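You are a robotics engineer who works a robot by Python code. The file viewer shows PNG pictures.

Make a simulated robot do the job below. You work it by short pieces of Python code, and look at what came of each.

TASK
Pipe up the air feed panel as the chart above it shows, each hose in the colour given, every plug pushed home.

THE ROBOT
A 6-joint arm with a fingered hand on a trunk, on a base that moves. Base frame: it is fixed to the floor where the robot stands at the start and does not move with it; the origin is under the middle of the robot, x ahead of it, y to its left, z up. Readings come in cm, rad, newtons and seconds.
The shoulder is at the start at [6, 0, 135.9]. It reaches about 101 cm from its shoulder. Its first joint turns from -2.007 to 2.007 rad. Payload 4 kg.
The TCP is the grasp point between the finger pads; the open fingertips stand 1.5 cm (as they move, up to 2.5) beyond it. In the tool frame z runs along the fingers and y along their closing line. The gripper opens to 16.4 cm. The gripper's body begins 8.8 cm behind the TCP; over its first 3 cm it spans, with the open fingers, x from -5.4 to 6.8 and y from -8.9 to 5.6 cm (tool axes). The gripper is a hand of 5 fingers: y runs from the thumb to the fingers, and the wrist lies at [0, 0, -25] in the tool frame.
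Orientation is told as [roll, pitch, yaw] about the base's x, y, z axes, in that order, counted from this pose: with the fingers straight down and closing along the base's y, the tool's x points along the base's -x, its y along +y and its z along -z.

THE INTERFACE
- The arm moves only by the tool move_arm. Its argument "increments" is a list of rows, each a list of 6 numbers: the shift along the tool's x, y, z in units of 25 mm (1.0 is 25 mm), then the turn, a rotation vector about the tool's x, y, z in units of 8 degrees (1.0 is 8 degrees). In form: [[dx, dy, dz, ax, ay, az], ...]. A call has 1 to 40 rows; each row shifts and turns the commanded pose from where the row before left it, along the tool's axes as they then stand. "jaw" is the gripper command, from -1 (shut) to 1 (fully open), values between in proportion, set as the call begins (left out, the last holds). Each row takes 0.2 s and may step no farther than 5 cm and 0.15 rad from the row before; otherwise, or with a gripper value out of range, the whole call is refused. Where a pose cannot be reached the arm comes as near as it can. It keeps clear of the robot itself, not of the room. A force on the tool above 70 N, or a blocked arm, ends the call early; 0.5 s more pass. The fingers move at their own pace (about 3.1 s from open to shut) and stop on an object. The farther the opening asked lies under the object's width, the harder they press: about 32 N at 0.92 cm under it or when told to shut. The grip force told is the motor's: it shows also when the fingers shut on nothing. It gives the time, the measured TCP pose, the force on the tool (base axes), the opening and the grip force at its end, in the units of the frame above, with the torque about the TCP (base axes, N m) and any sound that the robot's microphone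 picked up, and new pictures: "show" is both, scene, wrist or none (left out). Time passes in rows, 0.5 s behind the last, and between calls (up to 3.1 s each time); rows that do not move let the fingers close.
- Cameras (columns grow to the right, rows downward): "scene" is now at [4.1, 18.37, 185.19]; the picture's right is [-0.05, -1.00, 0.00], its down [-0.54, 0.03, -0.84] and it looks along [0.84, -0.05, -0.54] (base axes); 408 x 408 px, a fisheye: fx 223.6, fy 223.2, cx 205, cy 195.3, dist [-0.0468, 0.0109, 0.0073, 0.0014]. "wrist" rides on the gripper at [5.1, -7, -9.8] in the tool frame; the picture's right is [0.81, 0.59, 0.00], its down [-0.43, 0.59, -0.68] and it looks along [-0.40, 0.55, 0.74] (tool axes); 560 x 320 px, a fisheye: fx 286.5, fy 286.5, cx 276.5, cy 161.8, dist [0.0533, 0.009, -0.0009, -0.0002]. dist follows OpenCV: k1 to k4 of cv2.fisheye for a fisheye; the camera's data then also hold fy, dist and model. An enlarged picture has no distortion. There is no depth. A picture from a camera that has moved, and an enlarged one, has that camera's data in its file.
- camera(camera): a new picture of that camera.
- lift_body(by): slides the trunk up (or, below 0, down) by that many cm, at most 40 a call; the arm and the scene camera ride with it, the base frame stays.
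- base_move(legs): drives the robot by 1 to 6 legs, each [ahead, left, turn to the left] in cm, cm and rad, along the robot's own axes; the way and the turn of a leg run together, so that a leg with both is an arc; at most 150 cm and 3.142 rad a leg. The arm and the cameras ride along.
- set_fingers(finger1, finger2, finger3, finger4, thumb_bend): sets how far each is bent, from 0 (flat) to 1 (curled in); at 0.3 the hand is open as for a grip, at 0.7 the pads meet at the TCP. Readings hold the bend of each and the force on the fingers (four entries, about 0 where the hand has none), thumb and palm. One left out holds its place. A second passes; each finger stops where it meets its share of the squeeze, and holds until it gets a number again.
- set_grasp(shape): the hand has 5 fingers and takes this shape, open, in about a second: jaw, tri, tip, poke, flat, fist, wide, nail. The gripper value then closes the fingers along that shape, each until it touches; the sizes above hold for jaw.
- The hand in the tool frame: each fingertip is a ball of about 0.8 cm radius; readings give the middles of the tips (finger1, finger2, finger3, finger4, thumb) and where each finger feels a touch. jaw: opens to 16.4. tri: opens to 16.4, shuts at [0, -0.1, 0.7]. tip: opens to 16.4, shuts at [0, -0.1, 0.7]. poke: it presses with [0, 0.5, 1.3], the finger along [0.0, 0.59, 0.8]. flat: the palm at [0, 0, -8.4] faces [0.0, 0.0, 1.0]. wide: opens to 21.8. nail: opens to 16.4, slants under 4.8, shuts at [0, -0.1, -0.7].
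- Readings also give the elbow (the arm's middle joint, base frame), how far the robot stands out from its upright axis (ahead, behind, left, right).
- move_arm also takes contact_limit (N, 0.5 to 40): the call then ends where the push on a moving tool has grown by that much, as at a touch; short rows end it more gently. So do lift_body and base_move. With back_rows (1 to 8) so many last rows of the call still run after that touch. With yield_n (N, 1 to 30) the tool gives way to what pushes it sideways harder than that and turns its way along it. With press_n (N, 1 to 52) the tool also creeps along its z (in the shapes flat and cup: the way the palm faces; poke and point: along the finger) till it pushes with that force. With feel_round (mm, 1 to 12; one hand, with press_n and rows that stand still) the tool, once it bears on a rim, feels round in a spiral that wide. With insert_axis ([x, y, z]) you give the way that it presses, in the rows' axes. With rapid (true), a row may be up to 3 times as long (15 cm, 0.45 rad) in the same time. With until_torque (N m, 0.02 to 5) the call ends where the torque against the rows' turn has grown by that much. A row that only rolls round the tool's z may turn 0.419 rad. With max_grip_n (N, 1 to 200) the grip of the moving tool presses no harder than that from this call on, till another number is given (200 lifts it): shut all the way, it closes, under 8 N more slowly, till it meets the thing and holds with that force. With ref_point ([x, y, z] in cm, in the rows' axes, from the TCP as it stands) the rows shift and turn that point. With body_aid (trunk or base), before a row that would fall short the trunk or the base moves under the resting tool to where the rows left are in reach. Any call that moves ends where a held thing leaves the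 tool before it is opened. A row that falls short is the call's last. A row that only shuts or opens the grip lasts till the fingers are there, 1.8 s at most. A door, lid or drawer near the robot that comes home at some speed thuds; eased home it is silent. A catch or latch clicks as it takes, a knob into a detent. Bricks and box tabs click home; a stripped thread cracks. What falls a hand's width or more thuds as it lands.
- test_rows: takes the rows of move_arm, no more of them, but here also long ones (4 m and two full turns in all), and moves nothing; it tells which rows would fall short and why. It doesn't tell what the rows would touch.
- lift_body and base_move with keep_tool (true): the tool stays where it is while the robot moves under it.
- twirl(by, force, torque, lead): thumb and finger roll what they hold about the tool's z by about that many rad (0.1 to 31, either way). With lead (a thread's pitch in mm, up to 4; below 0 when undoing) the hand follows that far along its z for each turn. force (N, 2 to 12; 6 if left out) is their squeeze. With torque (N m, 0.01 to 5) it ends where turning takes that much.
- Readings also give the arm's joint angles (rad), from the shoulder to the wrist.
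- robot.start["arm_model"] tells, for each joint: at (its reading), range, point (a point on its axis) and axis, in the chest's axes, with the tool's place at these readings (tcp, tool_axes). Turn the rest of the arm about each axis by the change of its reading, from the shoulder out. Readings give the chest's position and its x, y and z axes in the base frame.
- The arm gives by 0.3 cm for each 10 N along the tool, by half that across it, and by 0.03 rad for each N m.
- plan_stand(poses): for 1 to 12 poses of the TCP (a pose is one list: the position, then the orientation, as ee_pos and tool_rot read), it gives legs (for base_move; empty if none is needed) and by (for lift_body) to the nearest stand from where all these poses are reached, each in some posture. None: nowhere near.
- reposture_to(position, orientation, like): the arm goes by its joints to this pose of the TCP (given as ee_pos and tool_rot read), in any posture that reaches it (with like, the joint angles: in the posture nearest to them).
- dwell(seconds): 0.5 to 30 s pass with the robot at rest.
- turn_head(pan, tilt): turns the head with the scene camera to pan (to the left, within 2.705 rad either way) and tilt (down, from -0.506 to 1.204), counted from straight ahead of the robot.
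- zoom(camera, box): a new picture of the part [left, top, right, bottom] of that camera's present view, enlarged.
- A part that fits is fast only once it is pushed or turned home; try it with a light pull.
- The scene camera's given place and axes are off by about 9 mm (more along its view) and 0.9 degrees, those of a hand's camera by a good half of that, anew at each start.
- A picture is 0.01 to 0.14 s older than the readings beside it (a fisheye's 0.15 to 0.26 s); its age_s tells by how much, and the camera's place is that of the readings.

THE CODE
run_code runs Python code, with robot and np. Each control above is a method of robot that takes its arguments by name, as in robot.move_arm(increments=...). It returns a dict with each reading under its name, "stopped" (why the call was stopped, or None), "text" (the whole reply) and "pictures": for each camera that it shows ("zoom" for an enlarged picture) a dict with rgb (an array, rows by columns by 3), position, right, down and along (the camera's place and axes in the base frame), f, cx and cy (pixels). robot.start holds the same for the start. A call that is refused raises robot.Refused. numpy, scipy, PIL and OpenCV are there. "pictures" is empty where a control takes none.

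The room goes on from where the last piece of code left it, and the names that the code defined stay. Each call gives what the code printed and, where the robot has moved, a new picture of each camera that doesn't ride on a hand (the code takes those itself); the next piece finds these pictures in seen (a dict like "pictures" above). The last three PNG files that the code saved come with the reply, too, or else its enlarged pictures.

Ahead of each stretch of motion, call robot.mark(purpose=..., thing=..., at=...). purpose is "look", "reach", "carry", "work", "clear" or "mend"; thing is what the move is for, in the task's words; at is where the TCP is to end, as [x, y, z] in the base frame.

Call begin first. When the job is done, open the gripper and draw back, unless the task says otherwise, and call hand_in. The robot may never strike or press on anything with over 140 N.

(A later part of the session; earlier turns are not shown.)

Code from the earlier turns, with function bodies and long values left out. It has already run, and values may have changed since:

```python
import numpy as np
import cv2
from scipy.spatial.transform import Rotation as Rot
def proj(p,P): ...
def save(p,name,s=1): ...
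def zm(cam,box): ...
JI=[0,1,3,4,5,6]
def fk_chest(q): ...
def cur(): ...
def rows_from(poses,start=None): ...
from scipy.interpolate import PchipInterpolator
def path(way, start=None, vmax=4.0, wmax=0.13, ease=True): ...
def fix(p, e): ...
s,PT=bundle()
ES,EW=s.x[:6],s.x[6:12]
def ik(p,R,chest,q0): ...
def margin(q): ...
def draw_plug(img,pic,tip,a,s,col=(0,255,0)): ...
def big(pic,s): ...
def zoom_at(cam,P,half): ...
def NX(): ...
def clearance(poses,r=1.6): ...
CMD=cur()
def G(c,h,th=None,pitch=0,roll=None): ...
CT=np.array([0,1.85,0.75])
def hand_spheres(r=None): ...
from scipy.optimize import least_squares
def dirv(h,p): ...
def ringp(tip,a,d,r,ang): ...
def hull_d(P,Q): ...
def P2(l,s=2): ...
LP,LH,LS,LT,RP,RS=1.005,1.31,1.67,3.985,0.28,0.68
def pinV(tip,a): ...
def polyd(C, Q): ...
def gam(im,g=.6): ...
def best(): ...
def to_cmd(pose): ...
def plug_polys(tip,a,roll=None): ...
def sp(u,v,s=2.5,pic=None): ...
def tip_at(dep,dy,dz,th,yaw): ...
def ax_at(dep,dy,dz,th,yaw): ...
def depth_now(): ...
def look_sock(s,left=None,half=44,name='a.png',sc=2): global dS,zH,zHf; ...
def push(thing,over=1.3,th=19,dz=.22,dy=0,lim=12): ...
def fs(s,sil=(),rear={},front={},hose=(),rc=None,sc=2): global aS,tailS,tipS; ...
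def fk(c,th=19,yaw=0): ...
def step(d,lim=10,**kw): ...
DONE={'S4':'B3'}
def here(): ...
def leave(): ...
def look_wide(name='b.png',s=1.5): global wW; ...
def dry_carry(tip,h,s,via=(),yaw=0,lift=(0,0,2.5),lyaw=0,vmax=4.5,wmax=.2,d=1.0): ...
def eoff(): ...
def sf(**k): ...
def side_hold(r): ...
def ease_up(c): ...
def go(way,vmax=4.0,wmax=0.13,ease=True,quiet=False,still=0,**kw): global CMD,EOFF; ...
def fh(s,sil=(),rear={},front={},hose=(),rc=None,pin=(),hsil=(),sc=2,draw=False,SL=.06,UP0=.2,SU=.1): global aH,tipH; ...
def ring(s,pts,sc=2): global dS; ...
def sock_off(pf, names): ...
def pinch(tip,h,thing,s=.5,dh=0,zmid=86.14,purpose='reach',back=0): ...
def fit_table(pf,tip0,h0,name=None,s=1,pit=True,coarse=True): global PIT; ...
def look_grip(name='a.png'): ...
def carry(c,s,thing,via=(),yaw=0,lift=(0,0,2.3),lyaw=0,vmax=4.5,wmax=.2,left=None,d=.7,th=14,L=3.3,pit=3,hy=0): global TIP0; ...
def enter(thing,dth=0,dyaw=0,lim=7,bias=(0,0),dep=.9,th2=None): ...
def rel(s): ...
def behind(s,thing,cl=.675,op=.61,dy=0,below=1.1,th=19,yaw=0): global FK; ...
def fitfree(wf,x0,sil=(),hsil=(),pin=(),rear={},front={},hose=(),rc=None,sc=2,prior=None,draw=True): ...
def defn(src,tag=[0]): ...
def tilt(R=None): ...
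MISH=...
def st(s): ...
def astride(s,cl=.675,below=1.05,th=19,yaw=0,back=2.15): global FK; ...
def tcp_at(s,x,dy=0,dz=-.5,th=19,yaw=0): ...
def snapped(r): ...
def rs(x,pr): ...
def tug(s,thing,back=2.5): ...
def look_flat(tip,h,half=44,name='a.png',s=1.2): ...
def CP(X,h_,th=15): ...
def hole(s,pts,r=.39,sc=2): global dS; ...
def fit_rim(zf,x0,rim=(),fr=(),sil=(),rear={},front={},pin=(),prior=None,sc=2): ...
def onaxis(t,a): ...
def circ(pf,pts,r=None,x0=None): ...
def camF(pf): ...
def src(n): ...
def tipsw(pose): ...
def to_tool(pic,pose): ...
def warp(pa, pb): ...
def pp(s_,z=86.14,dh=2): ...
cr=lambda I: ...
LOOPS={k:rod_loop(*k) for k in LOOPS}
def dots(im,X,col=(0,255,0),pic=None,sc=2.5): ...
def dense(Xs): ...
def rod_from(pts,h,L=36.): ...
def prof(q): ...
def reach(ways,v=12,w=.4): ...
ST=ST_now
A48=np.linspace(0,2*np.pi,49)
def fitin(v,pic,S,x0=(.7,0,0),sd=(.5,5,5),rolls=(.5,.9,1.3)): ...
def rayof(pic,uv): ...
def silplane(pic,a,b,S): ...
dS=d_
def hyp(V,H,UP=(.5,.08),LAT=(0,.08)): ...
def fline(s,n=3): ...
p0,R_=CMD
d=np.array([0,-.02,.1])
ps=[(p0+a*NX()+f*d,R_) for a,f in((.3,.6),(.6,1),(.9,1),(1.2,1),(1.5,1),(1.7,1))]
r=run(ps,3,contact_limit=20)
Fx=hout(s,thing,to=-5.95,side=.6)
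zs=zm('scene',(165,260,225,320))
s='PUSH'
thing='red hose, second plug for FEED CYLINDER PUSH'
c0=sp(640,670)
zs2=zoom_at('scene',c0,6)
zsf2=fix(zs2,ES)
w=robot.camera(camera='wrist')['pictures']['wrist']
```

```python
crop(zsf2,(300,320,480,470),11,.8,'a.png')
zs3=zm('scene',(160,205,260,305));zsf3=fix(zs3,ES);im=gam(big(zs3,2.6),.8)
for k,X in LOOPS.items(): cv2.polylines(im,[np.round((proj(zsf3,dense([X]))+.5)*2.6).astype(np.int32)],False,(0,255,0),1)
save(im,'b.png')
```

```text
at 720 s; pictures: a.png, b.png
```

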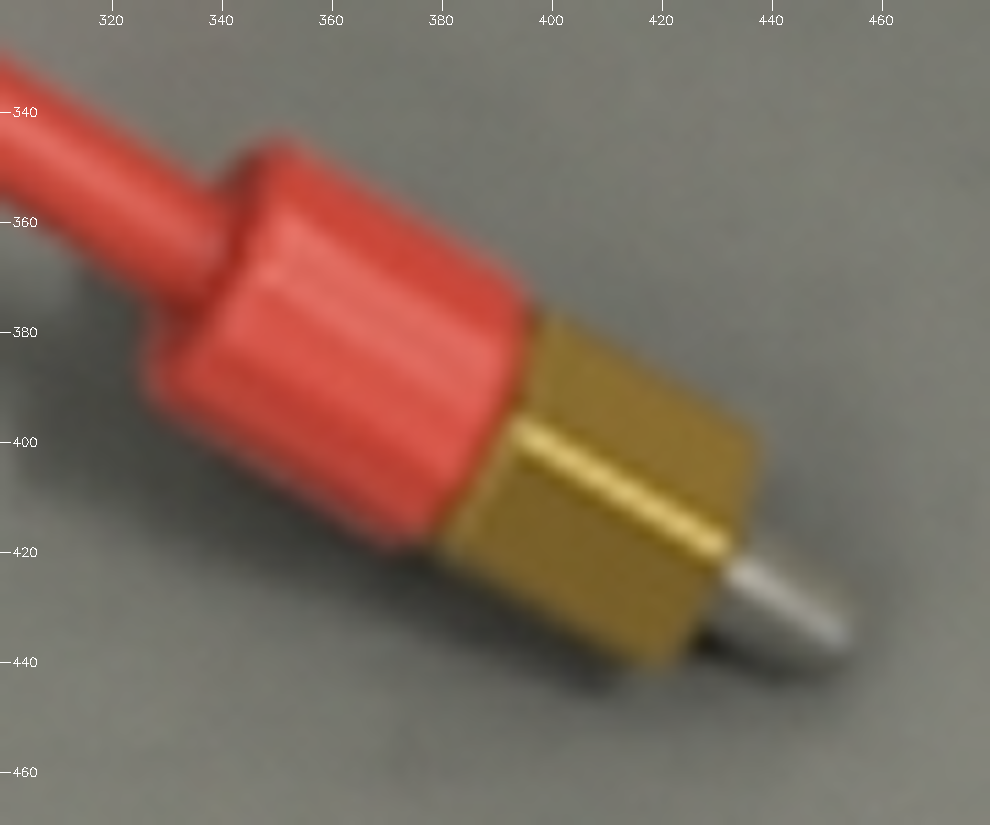

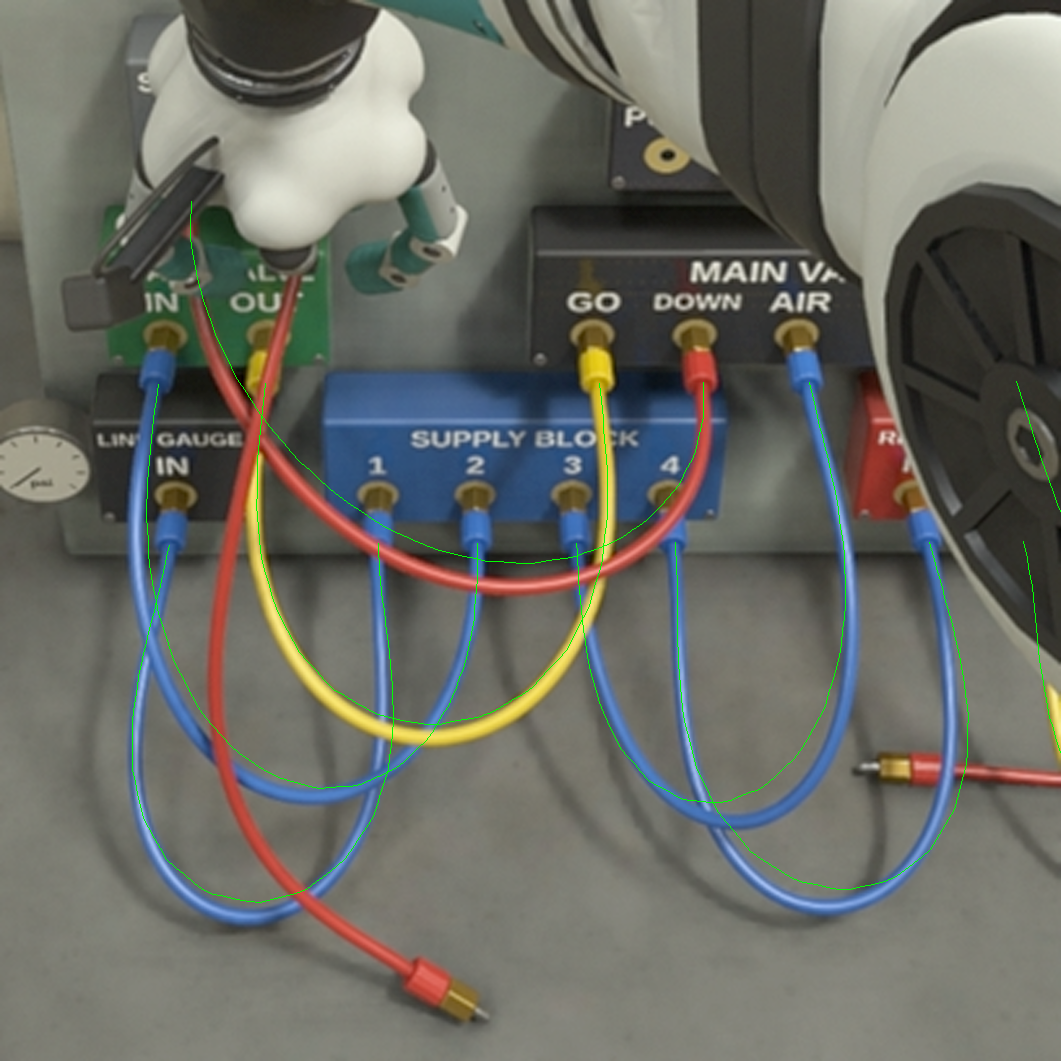

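```python
def fitstand(views,x0,pr=None):
    def geo(x):
        a=dirv(x[2],x[3]);c=np.sqrt(1-a[2]**2)
        z=max(85.07+.64*c+LP*a[2],85.07+RP+RP*a[2])+x[5];return np.array([x[0],x[1],z]),a
    def rs(x):
        tip,a=geo(x);o=[]
        for v in views:
            pic=v['pic'];pxcm=pic['f']/np.linalg.norm(pic['position']-tip);off=x[6:8]*pxcm if v.get('shift') else 0;Q=lambda k:P2(v[k],v.get('sc',2))+off;sg=v.get('sg',.03)
            if 'rim' in v: o.append(polyd(proj(pic,ringp(tip,a,LT-.1,.68,A48)),Q('rim'))/pxcm/sg)
            if 'fr' in v: o.append(polyd(proj(pic,ringp(tip,a,LP+LH+.1,.68,A48)),Q('fr'))/pxcm/sg)
            if 'sil' in v: o.append(hull_d(proj(pic,plug_polys(tip,a,x[4])[0]),Q('sil'))/pxcm/sg)
            if 'hsil' in v: o.append(hull_d(proj(pic,plug_polys(tip,a,x[4])[1]),Q('hsil'))/pxcm/sg)
            if 'pin' in v: o.append(hull_d(proj(pic,pinV(tip,a)),Q('pin'))/pxcm/sg)
            if 'hose' in v: o.append(polyd(proj(pic,np.array([tip-d*a for d in np.linspace(3.5,7,8)])),Q('hose'))/pxcm/sg/2)
            for d,k_ in((LP+LH,'rear'),(LP,'front')):
                for k,uv in v.get(k_,{}).items(): o.append((proj(pic,ringp(tip,a,d,RS,x[4]+k*np.pi/3))[0]-P2(uv,2)-off)/pxcm/sg)
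        o.append([x[5]/.08]);o.append(x[6:8]/.2)
        if pr: o.append([(x[3]-pr[0])/pr[1]])
        return np.concatenate([np.ravel(q) for q in o])
    b=min([least_squares(rs,np.r_[x0,ro,0,0,0],loss='soft_l1',x_scale=[.1,.1,2,2,.1,.1,.1,.1]) for ro in(.5,.9,1.3,1.7)],key=lambda o:o.cost);t,a=geo(b.x)
    print('tip',np.round(t,2),'h %.1f pitch %.1f'%tuple(b.x[2:4]),'dz/shift',np.round(b.x[5:],2),'rms %.2f'%np.sqrt(np.mean(b.fun**2)),'sd',np.round(np.sqrt(np.diag(np.linalg.inv(b.jac.T@b.jac+1e-4*np.eye(8))))[:4],2));return t,a
VS=dict(pic=zsf2,sil=[(360,349),(375,358),(390,367),(335,398),(350,408),(365,418),(341,349),(328,377)],rim=[(346,356),(342,367),(335,378),(328,386)],fr=[(395,377),(391,391),(383,407),(376,418)],hsil=[(410,381),(430,393),(390,428),(410,440),(436,410),(425,437)],pin=[(444,420),(456,432),(454,440),(440,440)],hose=[(300,342.5),(320,355),(330,361)])
t0,a0=fitstand([VS],[66,15.5,-115,-25]);print(np.round(t0-5*a0,2))
```

```text
tip [65.83 15.58 85.32] h -112.9 pitch -21.1 dz/shift [0.01 0.   0.  ] rms 1.35 sd [0.06 0.02 0.95 1.45]
[67.65 19.87 87.12]
at 720 s; pictures: none, as the robot has not moved
```

```python
w0=HP['w'];HP['w']=5.6e-4
L3={k:rod_loop(*k) for k in [('S1','LG'),('S2','STin'),('STout','GO'),('DOWN','SPin'),('S3','AIR'),('S4','RVin')]};HP['w']=w0
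tr=P2([(293,280),(275,360),(255,450),(232,550),(217,650),(217,740),(240,820),(290,885),(350,935),(405,968)],2.6)
A=PT['SPout']-2.98*NX();B=t0-LT*a0;n=26
def hs(x): return np.vstack([A,A-.5*NX(),x.reshape(-1,3),B-.5*a0,B])
def rs(x):
    X=hs(x);D=np.diff(X,axis=0);l=np.linalg.norm(D,axis=1);T=D/l[:,None];k=np.diff(T,axis=0)/(.5*(l[1:]+l[:-1]))[:,None]
    return np.r_[(l[1:-1]-(LHOSE-1)/(n-1))/.02,k.ravel()*4,np.diff(k,axis=0).ravel()*25,polyd(proj(zsf3,X),tr)/1.]
u=np.linspace(0,1,n)[1:-1];x0=np.array([np.interp(u,[0,.2,.5,.75,1],c) for c in zip(A,(77,24,111),(71.5,25.5,100),(68.5,25,91),B)]).T
o=least_squares(rs,x0.ravel());XH=hs(o.x);print(np.round(XH[::2],1).tolist(),o.cost)
im=gam(big(zs3,2.6),.8)
for k,X in list(L3.items())+[(0,XH)]: cv2.polylines(im,[np.round((proj(zsf3,dense([X]))+.5)*2.6).astype(np.int32)],False,(0,255,0),1)
save(im,'b.png')
for k in list(L3)[:3]: print(k,np.round(L3[k][5:15],1).tolist())
```

```text
[[83.6, 23.0, 114.7], [81.7, 23.1, 114.4], [79.2, 23.6, 113.0], [77.4, 24.2, 110.8], [76.0, 24.9, 108.4], [74.8, 25.6, 105.8], [73.7, 26.2, 103.3], [72.5, 26.6, 100.7], [71.3, 26.7, 98.0], [70.3, 26.3, 95.3], [69.5, 25.3, 92.7], [68.9, 23.8, 90.4], [68.3, 21.8, 88.4], [67.5, 19.4, 86.9]] 5.693239963334429
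('S1', 'LG') [[73.9, 19.8, 90.7], [72.2, 20.5, 89.8], [70.7, 21.7, 88.9], [69.7, 23.4, 88.3], [69.4, 25.4, 88.1], [69.8, 27.4, 88.3], [70.9, 29.1, 88.9], [72.4, 30.2, 89.7], [74.2, 30.8, 90.6], [76.0, 30.9, 91.5]]
('S2', 'STin') [[73.8, 18.3, 92.7], [72.3, 19.7, 92.9], [71.1, 21.3, 93.5], [70.5, 23.1, 94.4], [70.3, 24.8, 95.5], [70.7, 26.3, 96.8], [71.6, 27.6, 98.2], [72.8, 28.5, 99.6], [74.3, 29.2, 100.8], [76.0, 29.6, 101.9]]
('STout', 'GO') [[74.0, 24.3, 101.3], [72.4, 23.3, 100.5], [71.1, 21.9, 99.8], [70.2, 20.1, 99.3], [69.8, 18.1, 99.1], [70.1, 16.0, 99.3], [70.9, 14.2, 99.7], [72.2, 12.7, 100.4], [73.7, 11.7, 101.2], [75.5, 11.0, 102.0]]
at 720 s; pictures: b.png
```

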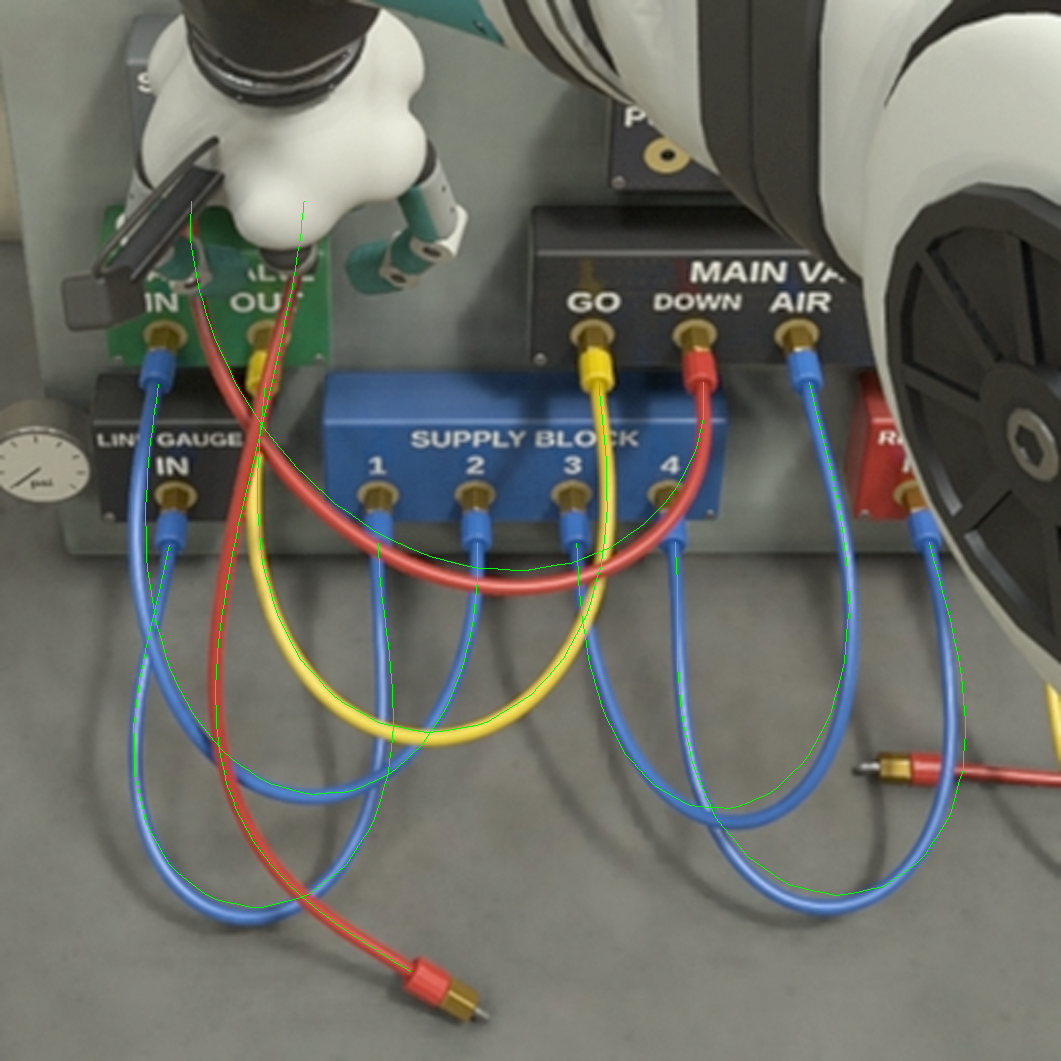

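```python
LOOPS.update(L3)
def grab2(t,a,th,roll,dh=2,up=0,back=.7,zt=1.15):
    h=float(np.degrees(np.arctan2(a[1],a[0])));R=G([0,0,0],h+dh,th)[1];R=Rot.from_rotvec(a*np.radians(roll)).as_matrix()@R
    return t-(LT+back)*a-R@np.array([0,1.85,zt])-up*R[:,2],R
def full(P,r=(3.1,2.9),extra={}):
    C,rad,nm=hand_spheres(r);X=P[0]+C@P[1].T;Y=dense([LOOPS[k] for k in L3]+list(extra.values()));d=np.linalg.norm(X[:,None]-Y[None],axis=2).min(1)-rad-.3;nm=np.array(nm)
    o={k:round(float(d[nm==k].min()),1) for k in('f1','f2','th','body','wrist','cam')};o['table']=round(float((X[:,2]-rad).min()-85.07),2);return o
for th in(0,-8,-16):
    for roll in(20,30,40):
        P=grab2(t0,a0,th,roll);print(th,roll,np.round(P[1][:,2],2),full(P),full(P,(3.1,1.8))['f1'])
```

```text
0 20 [ 0.29 -0.14 -0.95] {'f1': -1.0, 'f2': 2.9, 'th': 1.5, 'body': 0.4, 'wrist': 4.1, 'cam': -0.0, 'table': 0.66} -1.2
0 30 [ 0.41 -0.22 -0.88] {'f1': -1.0, 'f2': 3.1, 'th': 2.4, 'body': 1.5, 'wrist': 5.9, 'cam': 0.4, 'table': 0.27} -0.7
0 40 [ 0.52 -0.31 -0.8 ] {'f1': -0.6, 'f2': 3.2, 'th': 3.1, 'body': 2.4, 'wrist': 7.5, 'cam': 1.4, 'table': -0.05} -0.1
-8 20 [ 0.35 -0.02 -0.94] {'f1': -1.0, 'f2': 3.1, 'th': 1.9, 'body': 0.3, 'wrist': 4.7, 'cam': 0.8, 'table': 0.83} -0.7
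-8 30 [ 0.48 -0.1  -0.87] {'f1': -0.7, 'f2': 3.1, 'th': 2.8, 'body': 1.9, 'wrist': 6.5, 'cam': 2.4, 'table': 0.53} -0.2
-8 40 [ 0.6  -0.19 -0.78] {'f1': -0.1, 'f2': 3.2, 'th': 3.5, 'body': 3.7, 'wrist': 8.4, 'cam': 3.2, 'table': 0.24} 0.3
-16 20 [ 0.4   0.11 -0.91] {'f1': -0.6, 'f2': 3.1, 'th': 2.3, 'body': 0.6, 'wrist': 5.2, 'cam': 1.3, 'table': 0.74} -0.1
-16 30 [ 0.54  0.02 -0.84] {'f1': -0.2, 'f2': 3.2, 'th': 3.2, 'body': 2.4, 'wrist': 7.1, 'cam': 3.0, 'table': 0.44} 0.3
-16 40 [ 0.66 -0.07 -0.75] {'f1': 0.2, 'f2': 3.3, 'th': 4.0, 'body': 4.2, 'wrist': 9.0, 'cam': 4.8, 'table': 0.15} 0.5
at 720 s; pictures: none, as the robot has not moved
```

```python
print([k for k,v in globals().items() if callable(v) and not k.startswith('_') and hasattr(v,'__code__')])
print(ST['joint angles']);am=robot.start['arm_model'];print(am)
```

```text
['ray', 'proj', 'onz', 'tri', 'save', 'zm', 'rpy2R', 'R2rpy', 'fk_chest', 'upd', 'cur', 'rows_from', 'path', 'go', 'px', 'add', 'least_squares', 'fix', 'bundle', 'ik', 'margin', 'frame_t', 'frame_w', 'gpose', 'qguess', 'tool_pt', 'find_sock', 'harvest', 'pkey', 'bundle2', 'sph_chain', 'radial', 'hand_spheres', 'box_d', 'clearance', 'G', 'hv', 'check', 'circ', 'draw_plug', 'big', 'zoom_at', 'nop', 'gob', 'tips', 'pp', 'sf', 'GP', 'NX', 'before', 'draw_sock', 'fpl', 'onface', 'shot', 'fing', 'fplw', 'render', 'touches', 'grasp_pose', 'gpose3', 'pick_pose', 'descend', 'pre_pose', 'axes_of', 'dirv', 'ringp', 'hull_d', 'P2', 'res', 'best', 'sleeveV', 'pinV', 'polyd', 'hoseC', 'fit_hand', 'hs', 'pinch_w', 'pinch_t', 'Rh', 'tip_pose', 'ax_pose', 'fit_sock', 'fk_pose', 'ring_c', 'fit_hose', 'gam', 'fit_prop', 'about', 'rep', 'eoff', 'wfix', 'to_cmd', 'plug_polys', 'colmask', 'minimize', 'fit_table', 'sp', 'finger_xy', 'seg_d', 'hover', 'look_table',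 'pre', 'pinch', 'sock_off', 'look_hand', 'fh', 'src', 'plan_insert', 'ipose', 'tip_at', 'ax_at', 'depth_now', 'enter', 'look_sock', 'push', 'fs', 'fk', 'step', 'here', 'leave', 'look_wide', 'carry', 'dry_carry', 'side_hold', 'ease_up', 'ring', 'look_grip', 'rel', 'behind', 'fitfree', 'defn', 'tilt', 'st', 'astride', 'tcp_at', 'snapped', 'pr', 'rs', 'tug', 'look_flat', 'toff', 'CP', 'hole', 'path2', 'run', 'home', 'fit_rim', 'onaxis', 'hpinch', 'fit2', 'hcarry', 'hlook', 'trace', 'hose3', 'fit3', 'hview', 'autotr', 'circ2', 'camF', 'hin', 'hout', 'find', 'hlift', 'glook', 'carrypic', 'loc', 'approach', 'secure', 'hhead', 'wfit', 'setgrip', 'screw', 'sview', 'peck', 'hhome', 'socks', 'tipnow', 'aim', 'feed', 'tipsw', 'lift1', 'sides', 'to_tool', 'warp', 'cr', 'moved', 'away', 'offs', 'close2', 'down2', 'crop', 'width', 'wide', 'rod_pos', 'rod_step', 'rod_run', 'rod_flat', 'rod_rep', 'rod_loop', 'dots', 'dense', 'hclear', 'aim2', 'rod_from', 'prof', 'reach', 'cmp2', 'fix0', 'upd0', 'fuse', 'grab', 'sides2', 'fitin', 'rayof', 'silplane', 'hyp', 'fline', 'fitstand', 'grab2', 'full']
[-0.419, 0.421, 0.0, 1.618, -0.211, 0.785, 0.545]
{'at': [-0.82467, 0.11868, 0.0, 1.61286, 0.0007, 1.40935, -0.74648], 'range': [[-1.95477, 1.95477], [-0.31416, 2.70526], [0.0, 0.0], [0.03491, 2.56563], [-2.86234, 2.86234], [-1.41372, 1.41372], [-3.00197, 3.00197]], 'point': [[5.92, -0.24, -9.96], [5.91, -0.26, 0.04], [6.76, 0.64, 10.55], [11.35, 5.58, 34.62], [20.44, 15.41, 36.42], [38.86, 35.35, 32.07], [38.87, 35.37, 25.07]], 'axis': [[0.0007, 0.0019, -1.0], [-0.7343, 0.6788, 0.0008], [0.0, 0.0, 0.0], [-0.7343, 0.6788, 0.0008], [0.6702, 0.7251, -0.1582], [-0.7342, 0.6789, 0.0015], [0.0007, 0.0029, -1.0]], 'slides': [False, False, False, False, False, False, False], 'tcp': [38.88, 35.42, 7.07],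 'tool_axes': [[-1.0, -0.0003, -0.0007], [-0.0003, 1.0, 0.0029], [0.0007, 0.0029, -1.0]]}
at 720 s; pictures: none, as the robot has not moved
```

```python
def jtrack(ps,q=None,verbose=True):
    ch=np.array(ST['chest position']) if 'chest position' in ST else np.array([14.8,.34,122.82]);q=np.array(ST['joint angles'] if q is None else q,float);Q=[q]
    for p,R in ps:
        q,e=ik(p,R,ch,q);Q.append(q)
    Q=np.array(Q)
    if verbose: print('  end',np.round(Q[-1][JI],2),'min|j5| %.2f'%np.abs(Q[:,5]).min(),'max step',np.round(np.abs(np.diff(Q,axis=0)).max(0)[JI],2),'margin %.2f'%min(margin(q) for q in Q))
    return Q
p,R=here()
for th,roll in((0,30),(-8,30),(-12,35),(-16,30),(-16,38),(-5,40)):
    P=grab2(t0,a0,th,roll);Ph=grab2(t0,a0,th,roll,up=3)
    way=[(p+[-1.5,0,3.6],R),G([66,20,117],-35,16),(Ph[0]+[-5,0,8],Rot.from_rotvec([0,0,.2]).as_matrix()@Ph[1]),Ph,P]
    ps=path([to_cmd(w) for w in way],CMD,4.5,.148);print(th,roll,len(ps));Q=jtrack(ps)
```

```text
0 30 19
  end [-0.64  0.75  2.01 -1.23  0.47  3.91] min|j5| 0.47 max step [0.04 0.14 0.1  0.16 0.07 0.32] margin -0.91
-8 30 19
  end [-0.61  0.71  2.11 -1.69  0.37  4.33] min|j5| 0.31 max step [0.04 0.14 0.1  0.34 0.09 0.5 ] margin -1.33
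-12 35 19
  end [-0.63  0.72  2.17 -2.02  0.47  4.69] min|j5| 0.30 max step [0.04 0.15 0.11 0.43 0.1  0.59] margin -1.69
-16 30 19
  end [-0.56  0.69  2.21 -2.3   0.37  4.89] min|j5| 0.18 max step [0.04 0.15 0.1  0.84 0.12 0.99] margin -1.88
-16 38 19
  end [-0.64  0.73  2.22 -2.22  0.56  4.91] min|j5| 0.27 max step [0.04 0.15 0.11 0.58 0.12 0.74] margin -1.91
-5 40 19
  end [-0.7   0.77  2.08 -1.66  0.58  4.44] min|j5| 0.47 max step [0.04 0.15 0.12 0.25 0.08 0.42] margin -1.44
at 720 s; pictures: none, as the robot has not moved
```

```python
CH=np.array([14.8,.34,122.82]);print(JI)
def fkq(q):
    t,Rq,_=fk_chest(q);return t+CH,Rq
p_,R_=fkq(np.array(ST['joint angles']));print('model error',np.round(p_-cur()[0],2),np.round(Rot.from_matrix(R_@cur()[1].T).as_rotvec(),3))
def posq(c,w,q0):
    def mk(x): return np.array([x[0],x[1],0,x[2],*w])
    def f(x): p,R=fkq(mk(x));return p+R@CT-c
    q=mk(least_squares(f,np.array(q0)[[0,1,3]],method='lm').x);return q
def qpath(nodes,q0,vmax=4.3,wmax=.14,jmax=.2,ease=True):
    # nodes: [(centre point, wrist joints)]; smooth in both
    Y=np.array([np.r_[c,w] for c,w in nodes]);sg=[max(np.linalg.norm(d[:3])/vmax,np.abs(d[3:]).max()/wmax*.8,1e-3) for d in np.diff(Y,axis=0)]
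    f=PchipInterpolator(np.r_[0,np.cumsum(sg)],Y);q=q0;Q=[]
    for u in np.linspace(0,sum(sg),160): y=f(u);q=posq(y[:3],y[3:],q);Q.append(q)
    Q=np.array(Q);ps=[fkq(q) for q in Q]
    c=np.r_[0,np.cumsum([max(np.linalg.norm(B[0]-A[0])/vmax,Rot.from_matrix(A[1].T@B[1]).magnitude()/wmax,np.abs(qb-qa).max()/jmax)+1e-9 for A,B,qa,qb in zip(ps[:-1],ps[1:],Q[:-1],Q[1:])])]
    n=int(np.ceil(c[-1]+1));w=np.ones(n);w[0]=w[-1]=.5;u=np.cumsum(w)/w.sum()*c[-1]
    Qo=np.array([np.interp(u,c,Q[:,j]) for j in range(7)]).T;return [fkq(q) for q in Qo],Qo
def node(P,qg):
    q,e=ik(P[0],P[1],CH,qg);assert e<1e-4;return (P[0]+P[1]@CT,q[4:]),q
q0=np.array(ST['joint angles'])
PTH,PRO=-12,34
P=grab2(t0,a0,PTH,PRO);Ph=grab2(t0,a0,PTH,PRO,up=2.6);Pv=grab2(t0,a0,PTH,PRO,up=10)
n0,q0=node(CMD,q0);n1,q1=node((CMD[0]+[-1.5,0,3.6],CMD[1]),q0);qf=[-.63,.72,0,2.17,1.12,-.47,1.55]
nh,qh=node(to_cmd(Ph),qf);nv,qv=node(to_cmd((Pv[0]+[-1.5,0,0],Pv[1])),qf);npk,qp=node(to_cmd(P),qf)
print(np.round(q0,2),np.round(qv,2),np.round(qh,2),np.round(qp,2))
nodes=[n0,n1,(np.array([65,20.5,116.]),[.2,.35,.95]),(np.array([60,20,104.]),[.8,-.15,1.35]),nv,nh]
ps,Qo=qpath(nodes,q0);print(len(ps));print(hclear(ps[1:],(3.1,2.9),{'R2':XH[:-4]}),clearance(ps,(3.1,2.9)))
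t=robot.test_rows(increments=rows_from(ps+[to_cmd(P)],CMD));print(t['text'])
print(np.round(Qo[:,JI],2))
```

```text
[0, 1, 3, 4, 5, 6]
model error [-0.16 -0.43  0.16] [ 0.002 -0.    -0.005]
[-0.43  0.43  0.    1.61 -0.22  0.79  0.55] [-0.75  0.4   0.    2.38  1.46 -0.46  1.3 ] [-0.64  0.64  0.    2.22  1.19 -0.44  1.48] [-0.61  0.71  0.    2.17  1.12 -0.44  1.53]
21
{('S1', 'LG'): (2.2, 'f1', 19), ('S2', 'STin'): (0.7, 'f1', 19), ('STout', 'GO'): (1.8, 'f1', 19), 'R2': (1.9, 'f1', 19)} {'table': (2.51, 'f3', 20), 'panel': (5.6, 'f3', 0), 'blocks': (2.2, 'f3', 0), 'barrel': (13.7, 'f3', 0)}
every row is in reach
fingertips at the last pose, as now bent (base frame): [[70.5, 20.8, 89.6], [68.5, 18.1, 88.3], [65.9, 20.0, 86.5], [66.7, 23.4, 86.8], [64.4, 19.2, 91.3]]
[[-0.43  0.4   1.6  -0.21  0.83  0.55]
 [-0.44  0.3   1.69 -0.18  0.82  0.57]
 [-0.44  0.2   1.85 -0.11  0.74  0.64]
 [-0.43  0.11  1.98 -0.05  0.65  0.71]
 [-0.43  0.03  2.09  0.01  0.57  0.77]
 [-0.43 -0.04  2.2   0.08  0.49  0.84]
 [-0.43 -0.09  2.29  0.14  0.41  0.9 ]
 [-0.43 -0.13  2.36  0.21  0.34  0.96]
 [-0.44 -0.15  2.42  0.29  0.26  1.03]
 [-0.45 -0.15  2.46  0.36  0.19  1.09]
 [-0.46 -0.13  2.5   0.44  0.13  1.16]
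 [-0.48 -0.1   2.53  0.52  0.06  1.22]
 [-0.51 -0.06  2.55  0.61 -0.02  1.29]
 [-0.54  0.    2.56  0.72 -0.1   1.34]
 [-0.59  0.09  2.55  0.87 -0.19  1.35]
 [-0.64  0.16  2.53  1.05 -0.28  1.34]
 [-0.69  0.24  2.48  1.24 -0.36  1.32]
 [-0.74  0.34  2.42  1.41 -0.44  1.3 ]
 [-0.73  0.48  2.34  1.42 -0.45  1.33]
 [-0.67  0.59  2.26  1.28 -0.45  1.43]
 [-0.64  0.64  2.22  1.19 -0.44  1.48]]
at 720 s; pictures: scene
```

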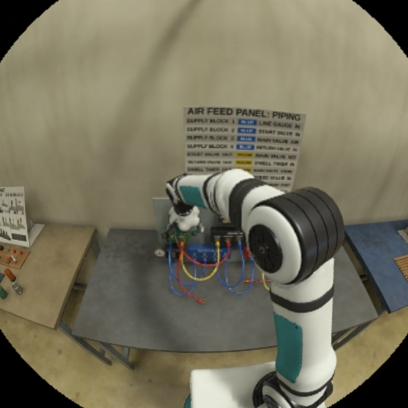

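```python
CA=np.array(ST['chest axes']).T;CH=np.array(ST['chest position'])
def fkq(q):
    t,Rq,_=fk_chest(q);return CA@t+CH,CA@Rq
def node(P,qg):
    q,e=ik(CA.T@(P[0]-CH),CA.T@P[1],np.zeros(3),qg);assert e<1e-4;return (P[0]+P[1]@CT,q[4:]),q
p_,R_=fkq(np.array(ST['joint angles']));print('model error',np.round(p_-cur()[0],2),np.round(Rot.from_matrix(R_@cur()[1].T).as_rotvec(),3))
Pv=grab2(t0,a0,PTH,PRO,up=6.5)
n0,q0=node(CMD,q0);n1,q1=node((CMD[0]+[-1.5,0,3.6],CMD[1]),q0)
nh,qh=node(to_cmd(Ph),qf);nv,qv=node(to_cmd((Pv[0]+[-.8,0,0],Pv[1])),qf)
nodes=[n0,n1,(np.array([66,20.5,115.]),[.15,.55,1.0]),(np.array([61,19.5,100.5]),[.8,0.0,1.4]),nv,nh]
ps,Qo=qpath(nodes,q0);print(len(ps));print(hclear(ps[1:],(3.1,2.9),{'R2':XH[:-4]}),clearance(ps,(3.1,2.9)))
t=robot.test_rows(increments=rows_from(ps+[to_cmd(P)],CMD));print(t['text'][:60])
print(np.round(Qo[:,JI],2))
```

```text
model error [ 0.   -0.41  0.07] [ 0.     0.001 -0.   ]
20
{('S1', 'LG'): (2.2, 'f1', 18), ('S2', 'STin'): (0.7, 'f1', 18), ('STout', 'GO'): (1.8, 'f1', 18), 'R2': (1.9, 'f1', 18)} {'table': (2.51, 'f3', 19), 'panel': (5.6, 'f3', 0), 'blocks': (2.2, 'f3', 0), 'barrel': (13.7, 'f3', 0)}
every row is in reach
fingertips at the last pose, as now be
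[[-0.43  0.39  1.61 -0.22  0.82  0.55]
 [-0.44  0.3   1.69 -0.18  0.83  0.58]
 [-0.44  0.21  1.82 -0.12  0.78  0.67]
 [-0.44  0.14  1.93 -0.06  0.73  0.75]
 [-0.43  0.08  2.02 -0.    0.68  0.83]
 [-0.43  0.03  2.11  0.06  0.63  0.91]
 [-0.42 -0.01  2.18  0.12  0.57  0.97]
 [-0.41 -0.04  2.24  0.19  0.51  1.04]
 [-0.41 -0.04  2.29  0.26  0.46  1.1 ]
 [-0.41 -0.04  2.33  0.33  0.4   1.16]
 [-0.41 -0.02  2.37  0.41  0.33  1.22]
 [-0.42  0.01  2.41  0.49  0.27  1.28]
 [-0.43  0.05  2.43  0.58  0.19  1.33]
 [-0.45  0.1   2.45  0.68  0.11  1.37]
 [-0.49  0.18  2.46  0.81 -0.01  1.4 ]
 [-0.55  0.25  2.45  0.97 -0.14  1.4 ]
 [-0.62  0.34  2.42  1.13 -0.29  1.4 ]
 [-0.69  0.45  2.36  1.28 -0.42  1.4 ]
 [-0.67  0.58  2.26  1.27 -0.45  1.44]
 [-0.64  0.64  2.22  1.2  -0.44  1.49]]
at 720 s; pictures: scene
```

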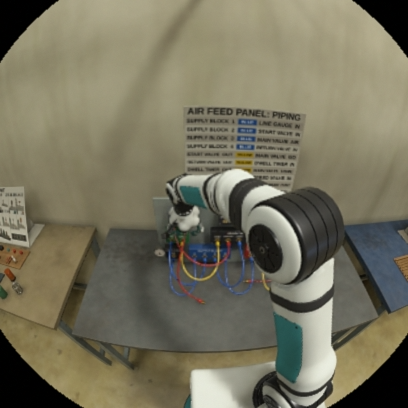

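```python
nodes[3]=(np.array([61,19.5,100.5]),[.8,-.02,1.4]);ps,Qo=qpath(nodes,q0)
robot.mark(purpose='reach',thing=thing,at=[float(x) for x in P[0]])
r=run(ps,2);print(r['joint angles'],np.round(Rot.from_matrix(cur()[1]@CMD[1].T).as_rotvec(),3))
zH=zoom_at('wrist',t0-3*a0,46);zHf=fix(zH,EW);im=gam(big(zH,2),.7);draw_plug(im,zHf,t0,a0,2);save(im,'a.png')
w=robot.camera(camera='wrist')['pictures']['wrist'];save(gam(big(w,2),.7),'c.png')
zs2=zoom_at('scene',t0-3*a0,20);save(gam(big(zs2,2),.8),'b.png')
```

```text
t 724.5 22 | stop:  | pos [66.267, 21.79, 90.491] err [ 0.06  0.24 -0.09] F [-0.4, 0.7, 0.0] ff [0.0, 0.1, 0.1, 0.0, 0.0] j6 -0.431 []
[-0.634, 0.635, 0.0, 2.222, 1.189, -0.431, 1.489] [ 0.005  0.006 -0.001]
at 724 s; pictures: scene, a.png, c.png, b.png
```

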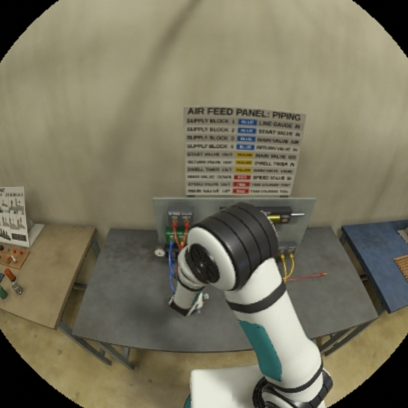

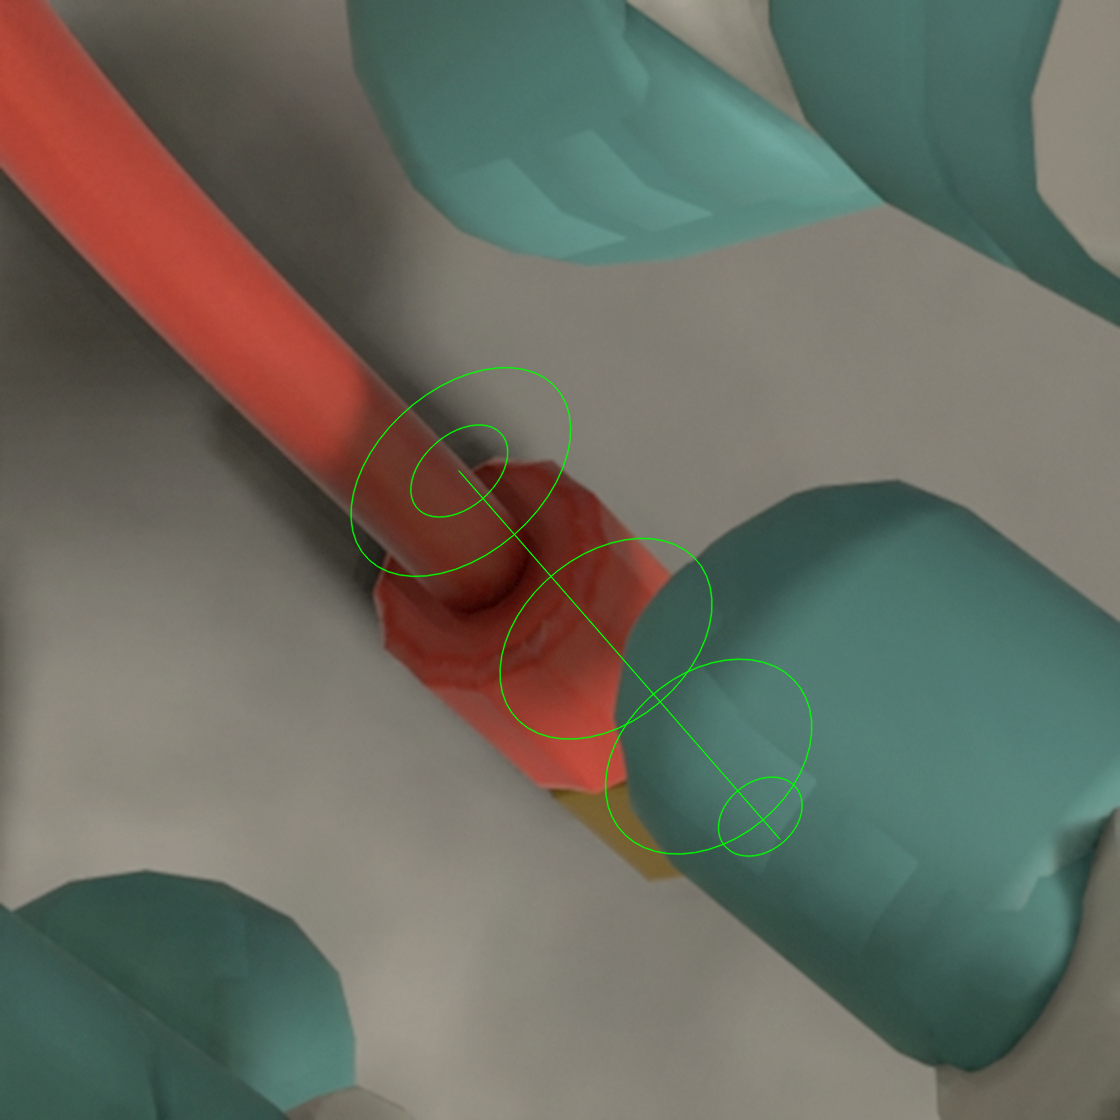

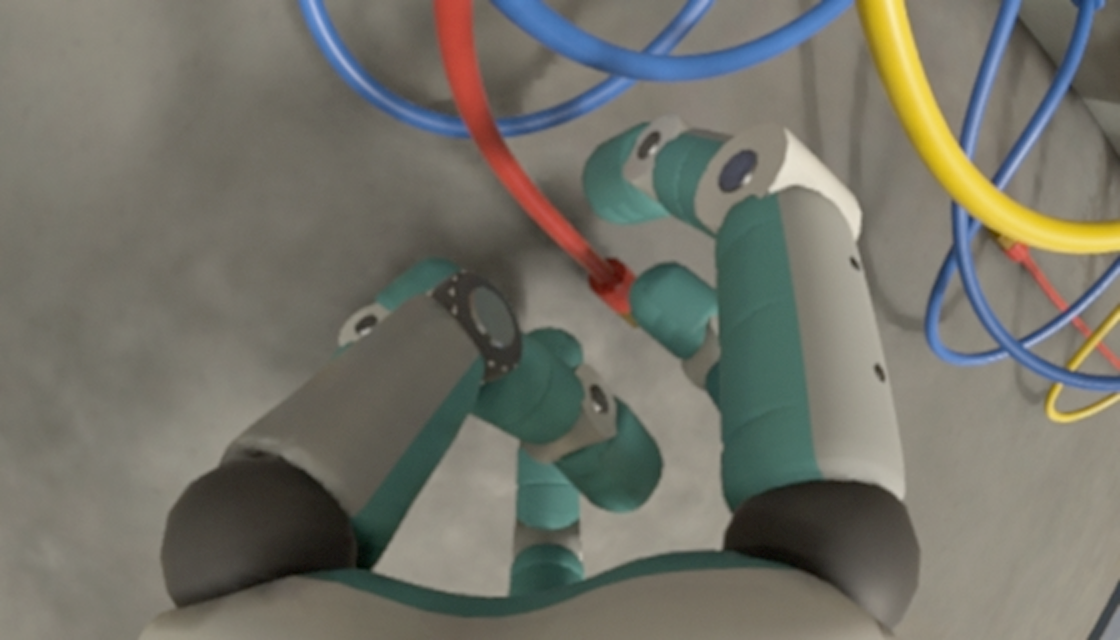

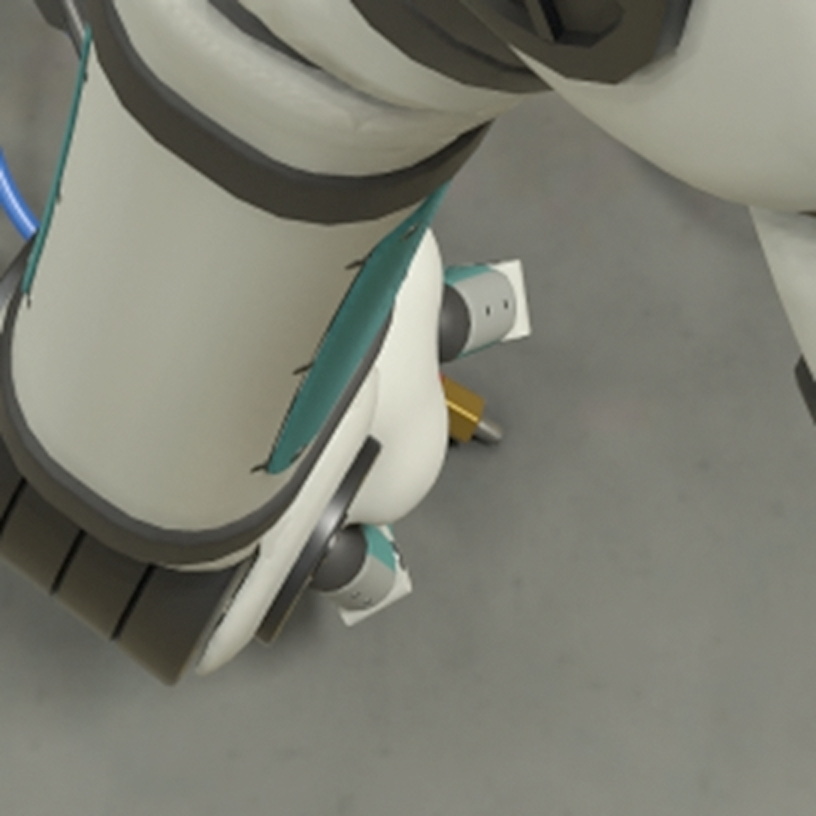

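```python
zsn=fix(zs2,ES);print('tip in scene now',np.round((proj(zsn,np.array([t0]))+.5)*2))
VW=dict(pic=zHf,sg=.02,sil=[(386,648),(460,713),(535,784),(553,462),(595,492),(660,565),(376,598),(500,458)],rim=[(388,649),(430,686),(487,687)],fr=[(538,786),(565,788),(596,793),(624,779)],hsil=[(560,800),(600,837),(640,873),(668,879)],front={1:(649,881)},hose=[(380,458),(430,513),(465,550)])
t1,a1=fitstand([VW,dict(VS,shift=1,sg=.05)],[*t0[:2],-113,-25])
t1b,a1b=fitstand([VW],[*t0[:2],-113,-25])
im=gam(big(zH,2),.7);draw_plug(im,zHf,t1,a1,2);save(im,'a.png')
```

```text
tip in scene now [[505. 439.]]
tip [65.76 15.54 85.19] h -108.2 pitch -28.7 dz/shift [-0.02  0.16  0.24] rms 1.07 sd [0.02 0.05 0.34 0.73]
tip [65.77 15.6  85.17] h -108.2 pitch -30.1 dz/shift [-0.04  0.    0.  ] rms 0.75 sd [0.02 0.08 0.4  1.13]
at 724 s; pictures: a.png
```

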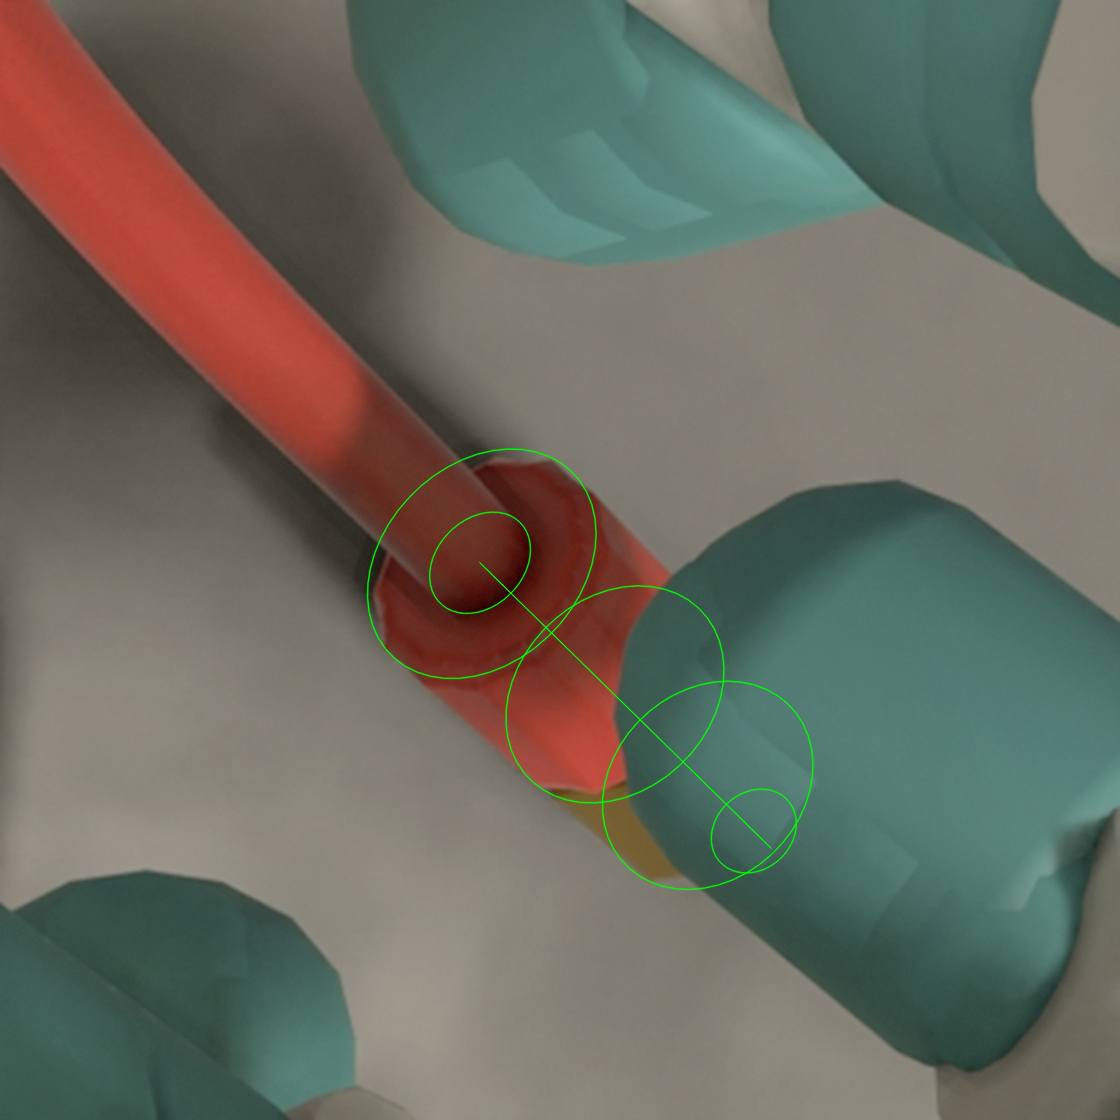

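```python
t0,a0=t1,a1;PTH,PRO=-14,32
P=grab2(t0,a0,PTH,PRO,dh=0,back=.75,zt=1.12);print(full(P),np.round(P[1].T@a0,2),np.round(Rot.from_matrix(P[1]@CMD[1].T).as_rotvec(degrees=True),1))
robot.mark(purpose='reach',thing=thing,at=[float(x) for x in P[0]])
r=go([to_cmd(P)],vmax=1.2,wmax=.05,ease=True,still=2)
zH=zoom_at('wrist',t0-3.3*a0,46);zHf=fix(zH,EW);im=gam(big(zH,2),.7);draw_plug(im,zHf,t0,a0,2);save(im,'a.png')
p,R=cur();print('hose at 4.7 in tool',np.round(R.T@(t0-4.735*a0-p),2))
w=robot.camera(camera='wrist')['pictures']['wrist'];save(gam(big(w,2),.7),'c.png')
```

```text
{'f1': 0.3, 'f2': 3.6, 'th': 3.3, 'body': 2.8, 'wrist': 7.7, 'cam': 3.4, 'table': 0.88} [0.   0.97 0.25] [4.7 1.4 1. ]
t 725.6 5 | stop:  | pos [67.347, 21.275, 89.065] err [0.15 0.3  0.06] F [0.8, -0.2, -0.9] ff [0.0, 0.1, 0.0, 0.0, 0.1] j6 -0.374 []
hose at 4.7 in tool [-0.05  2.11  1.18]
at 726 s; pictures: scene, a.png, c.png
```

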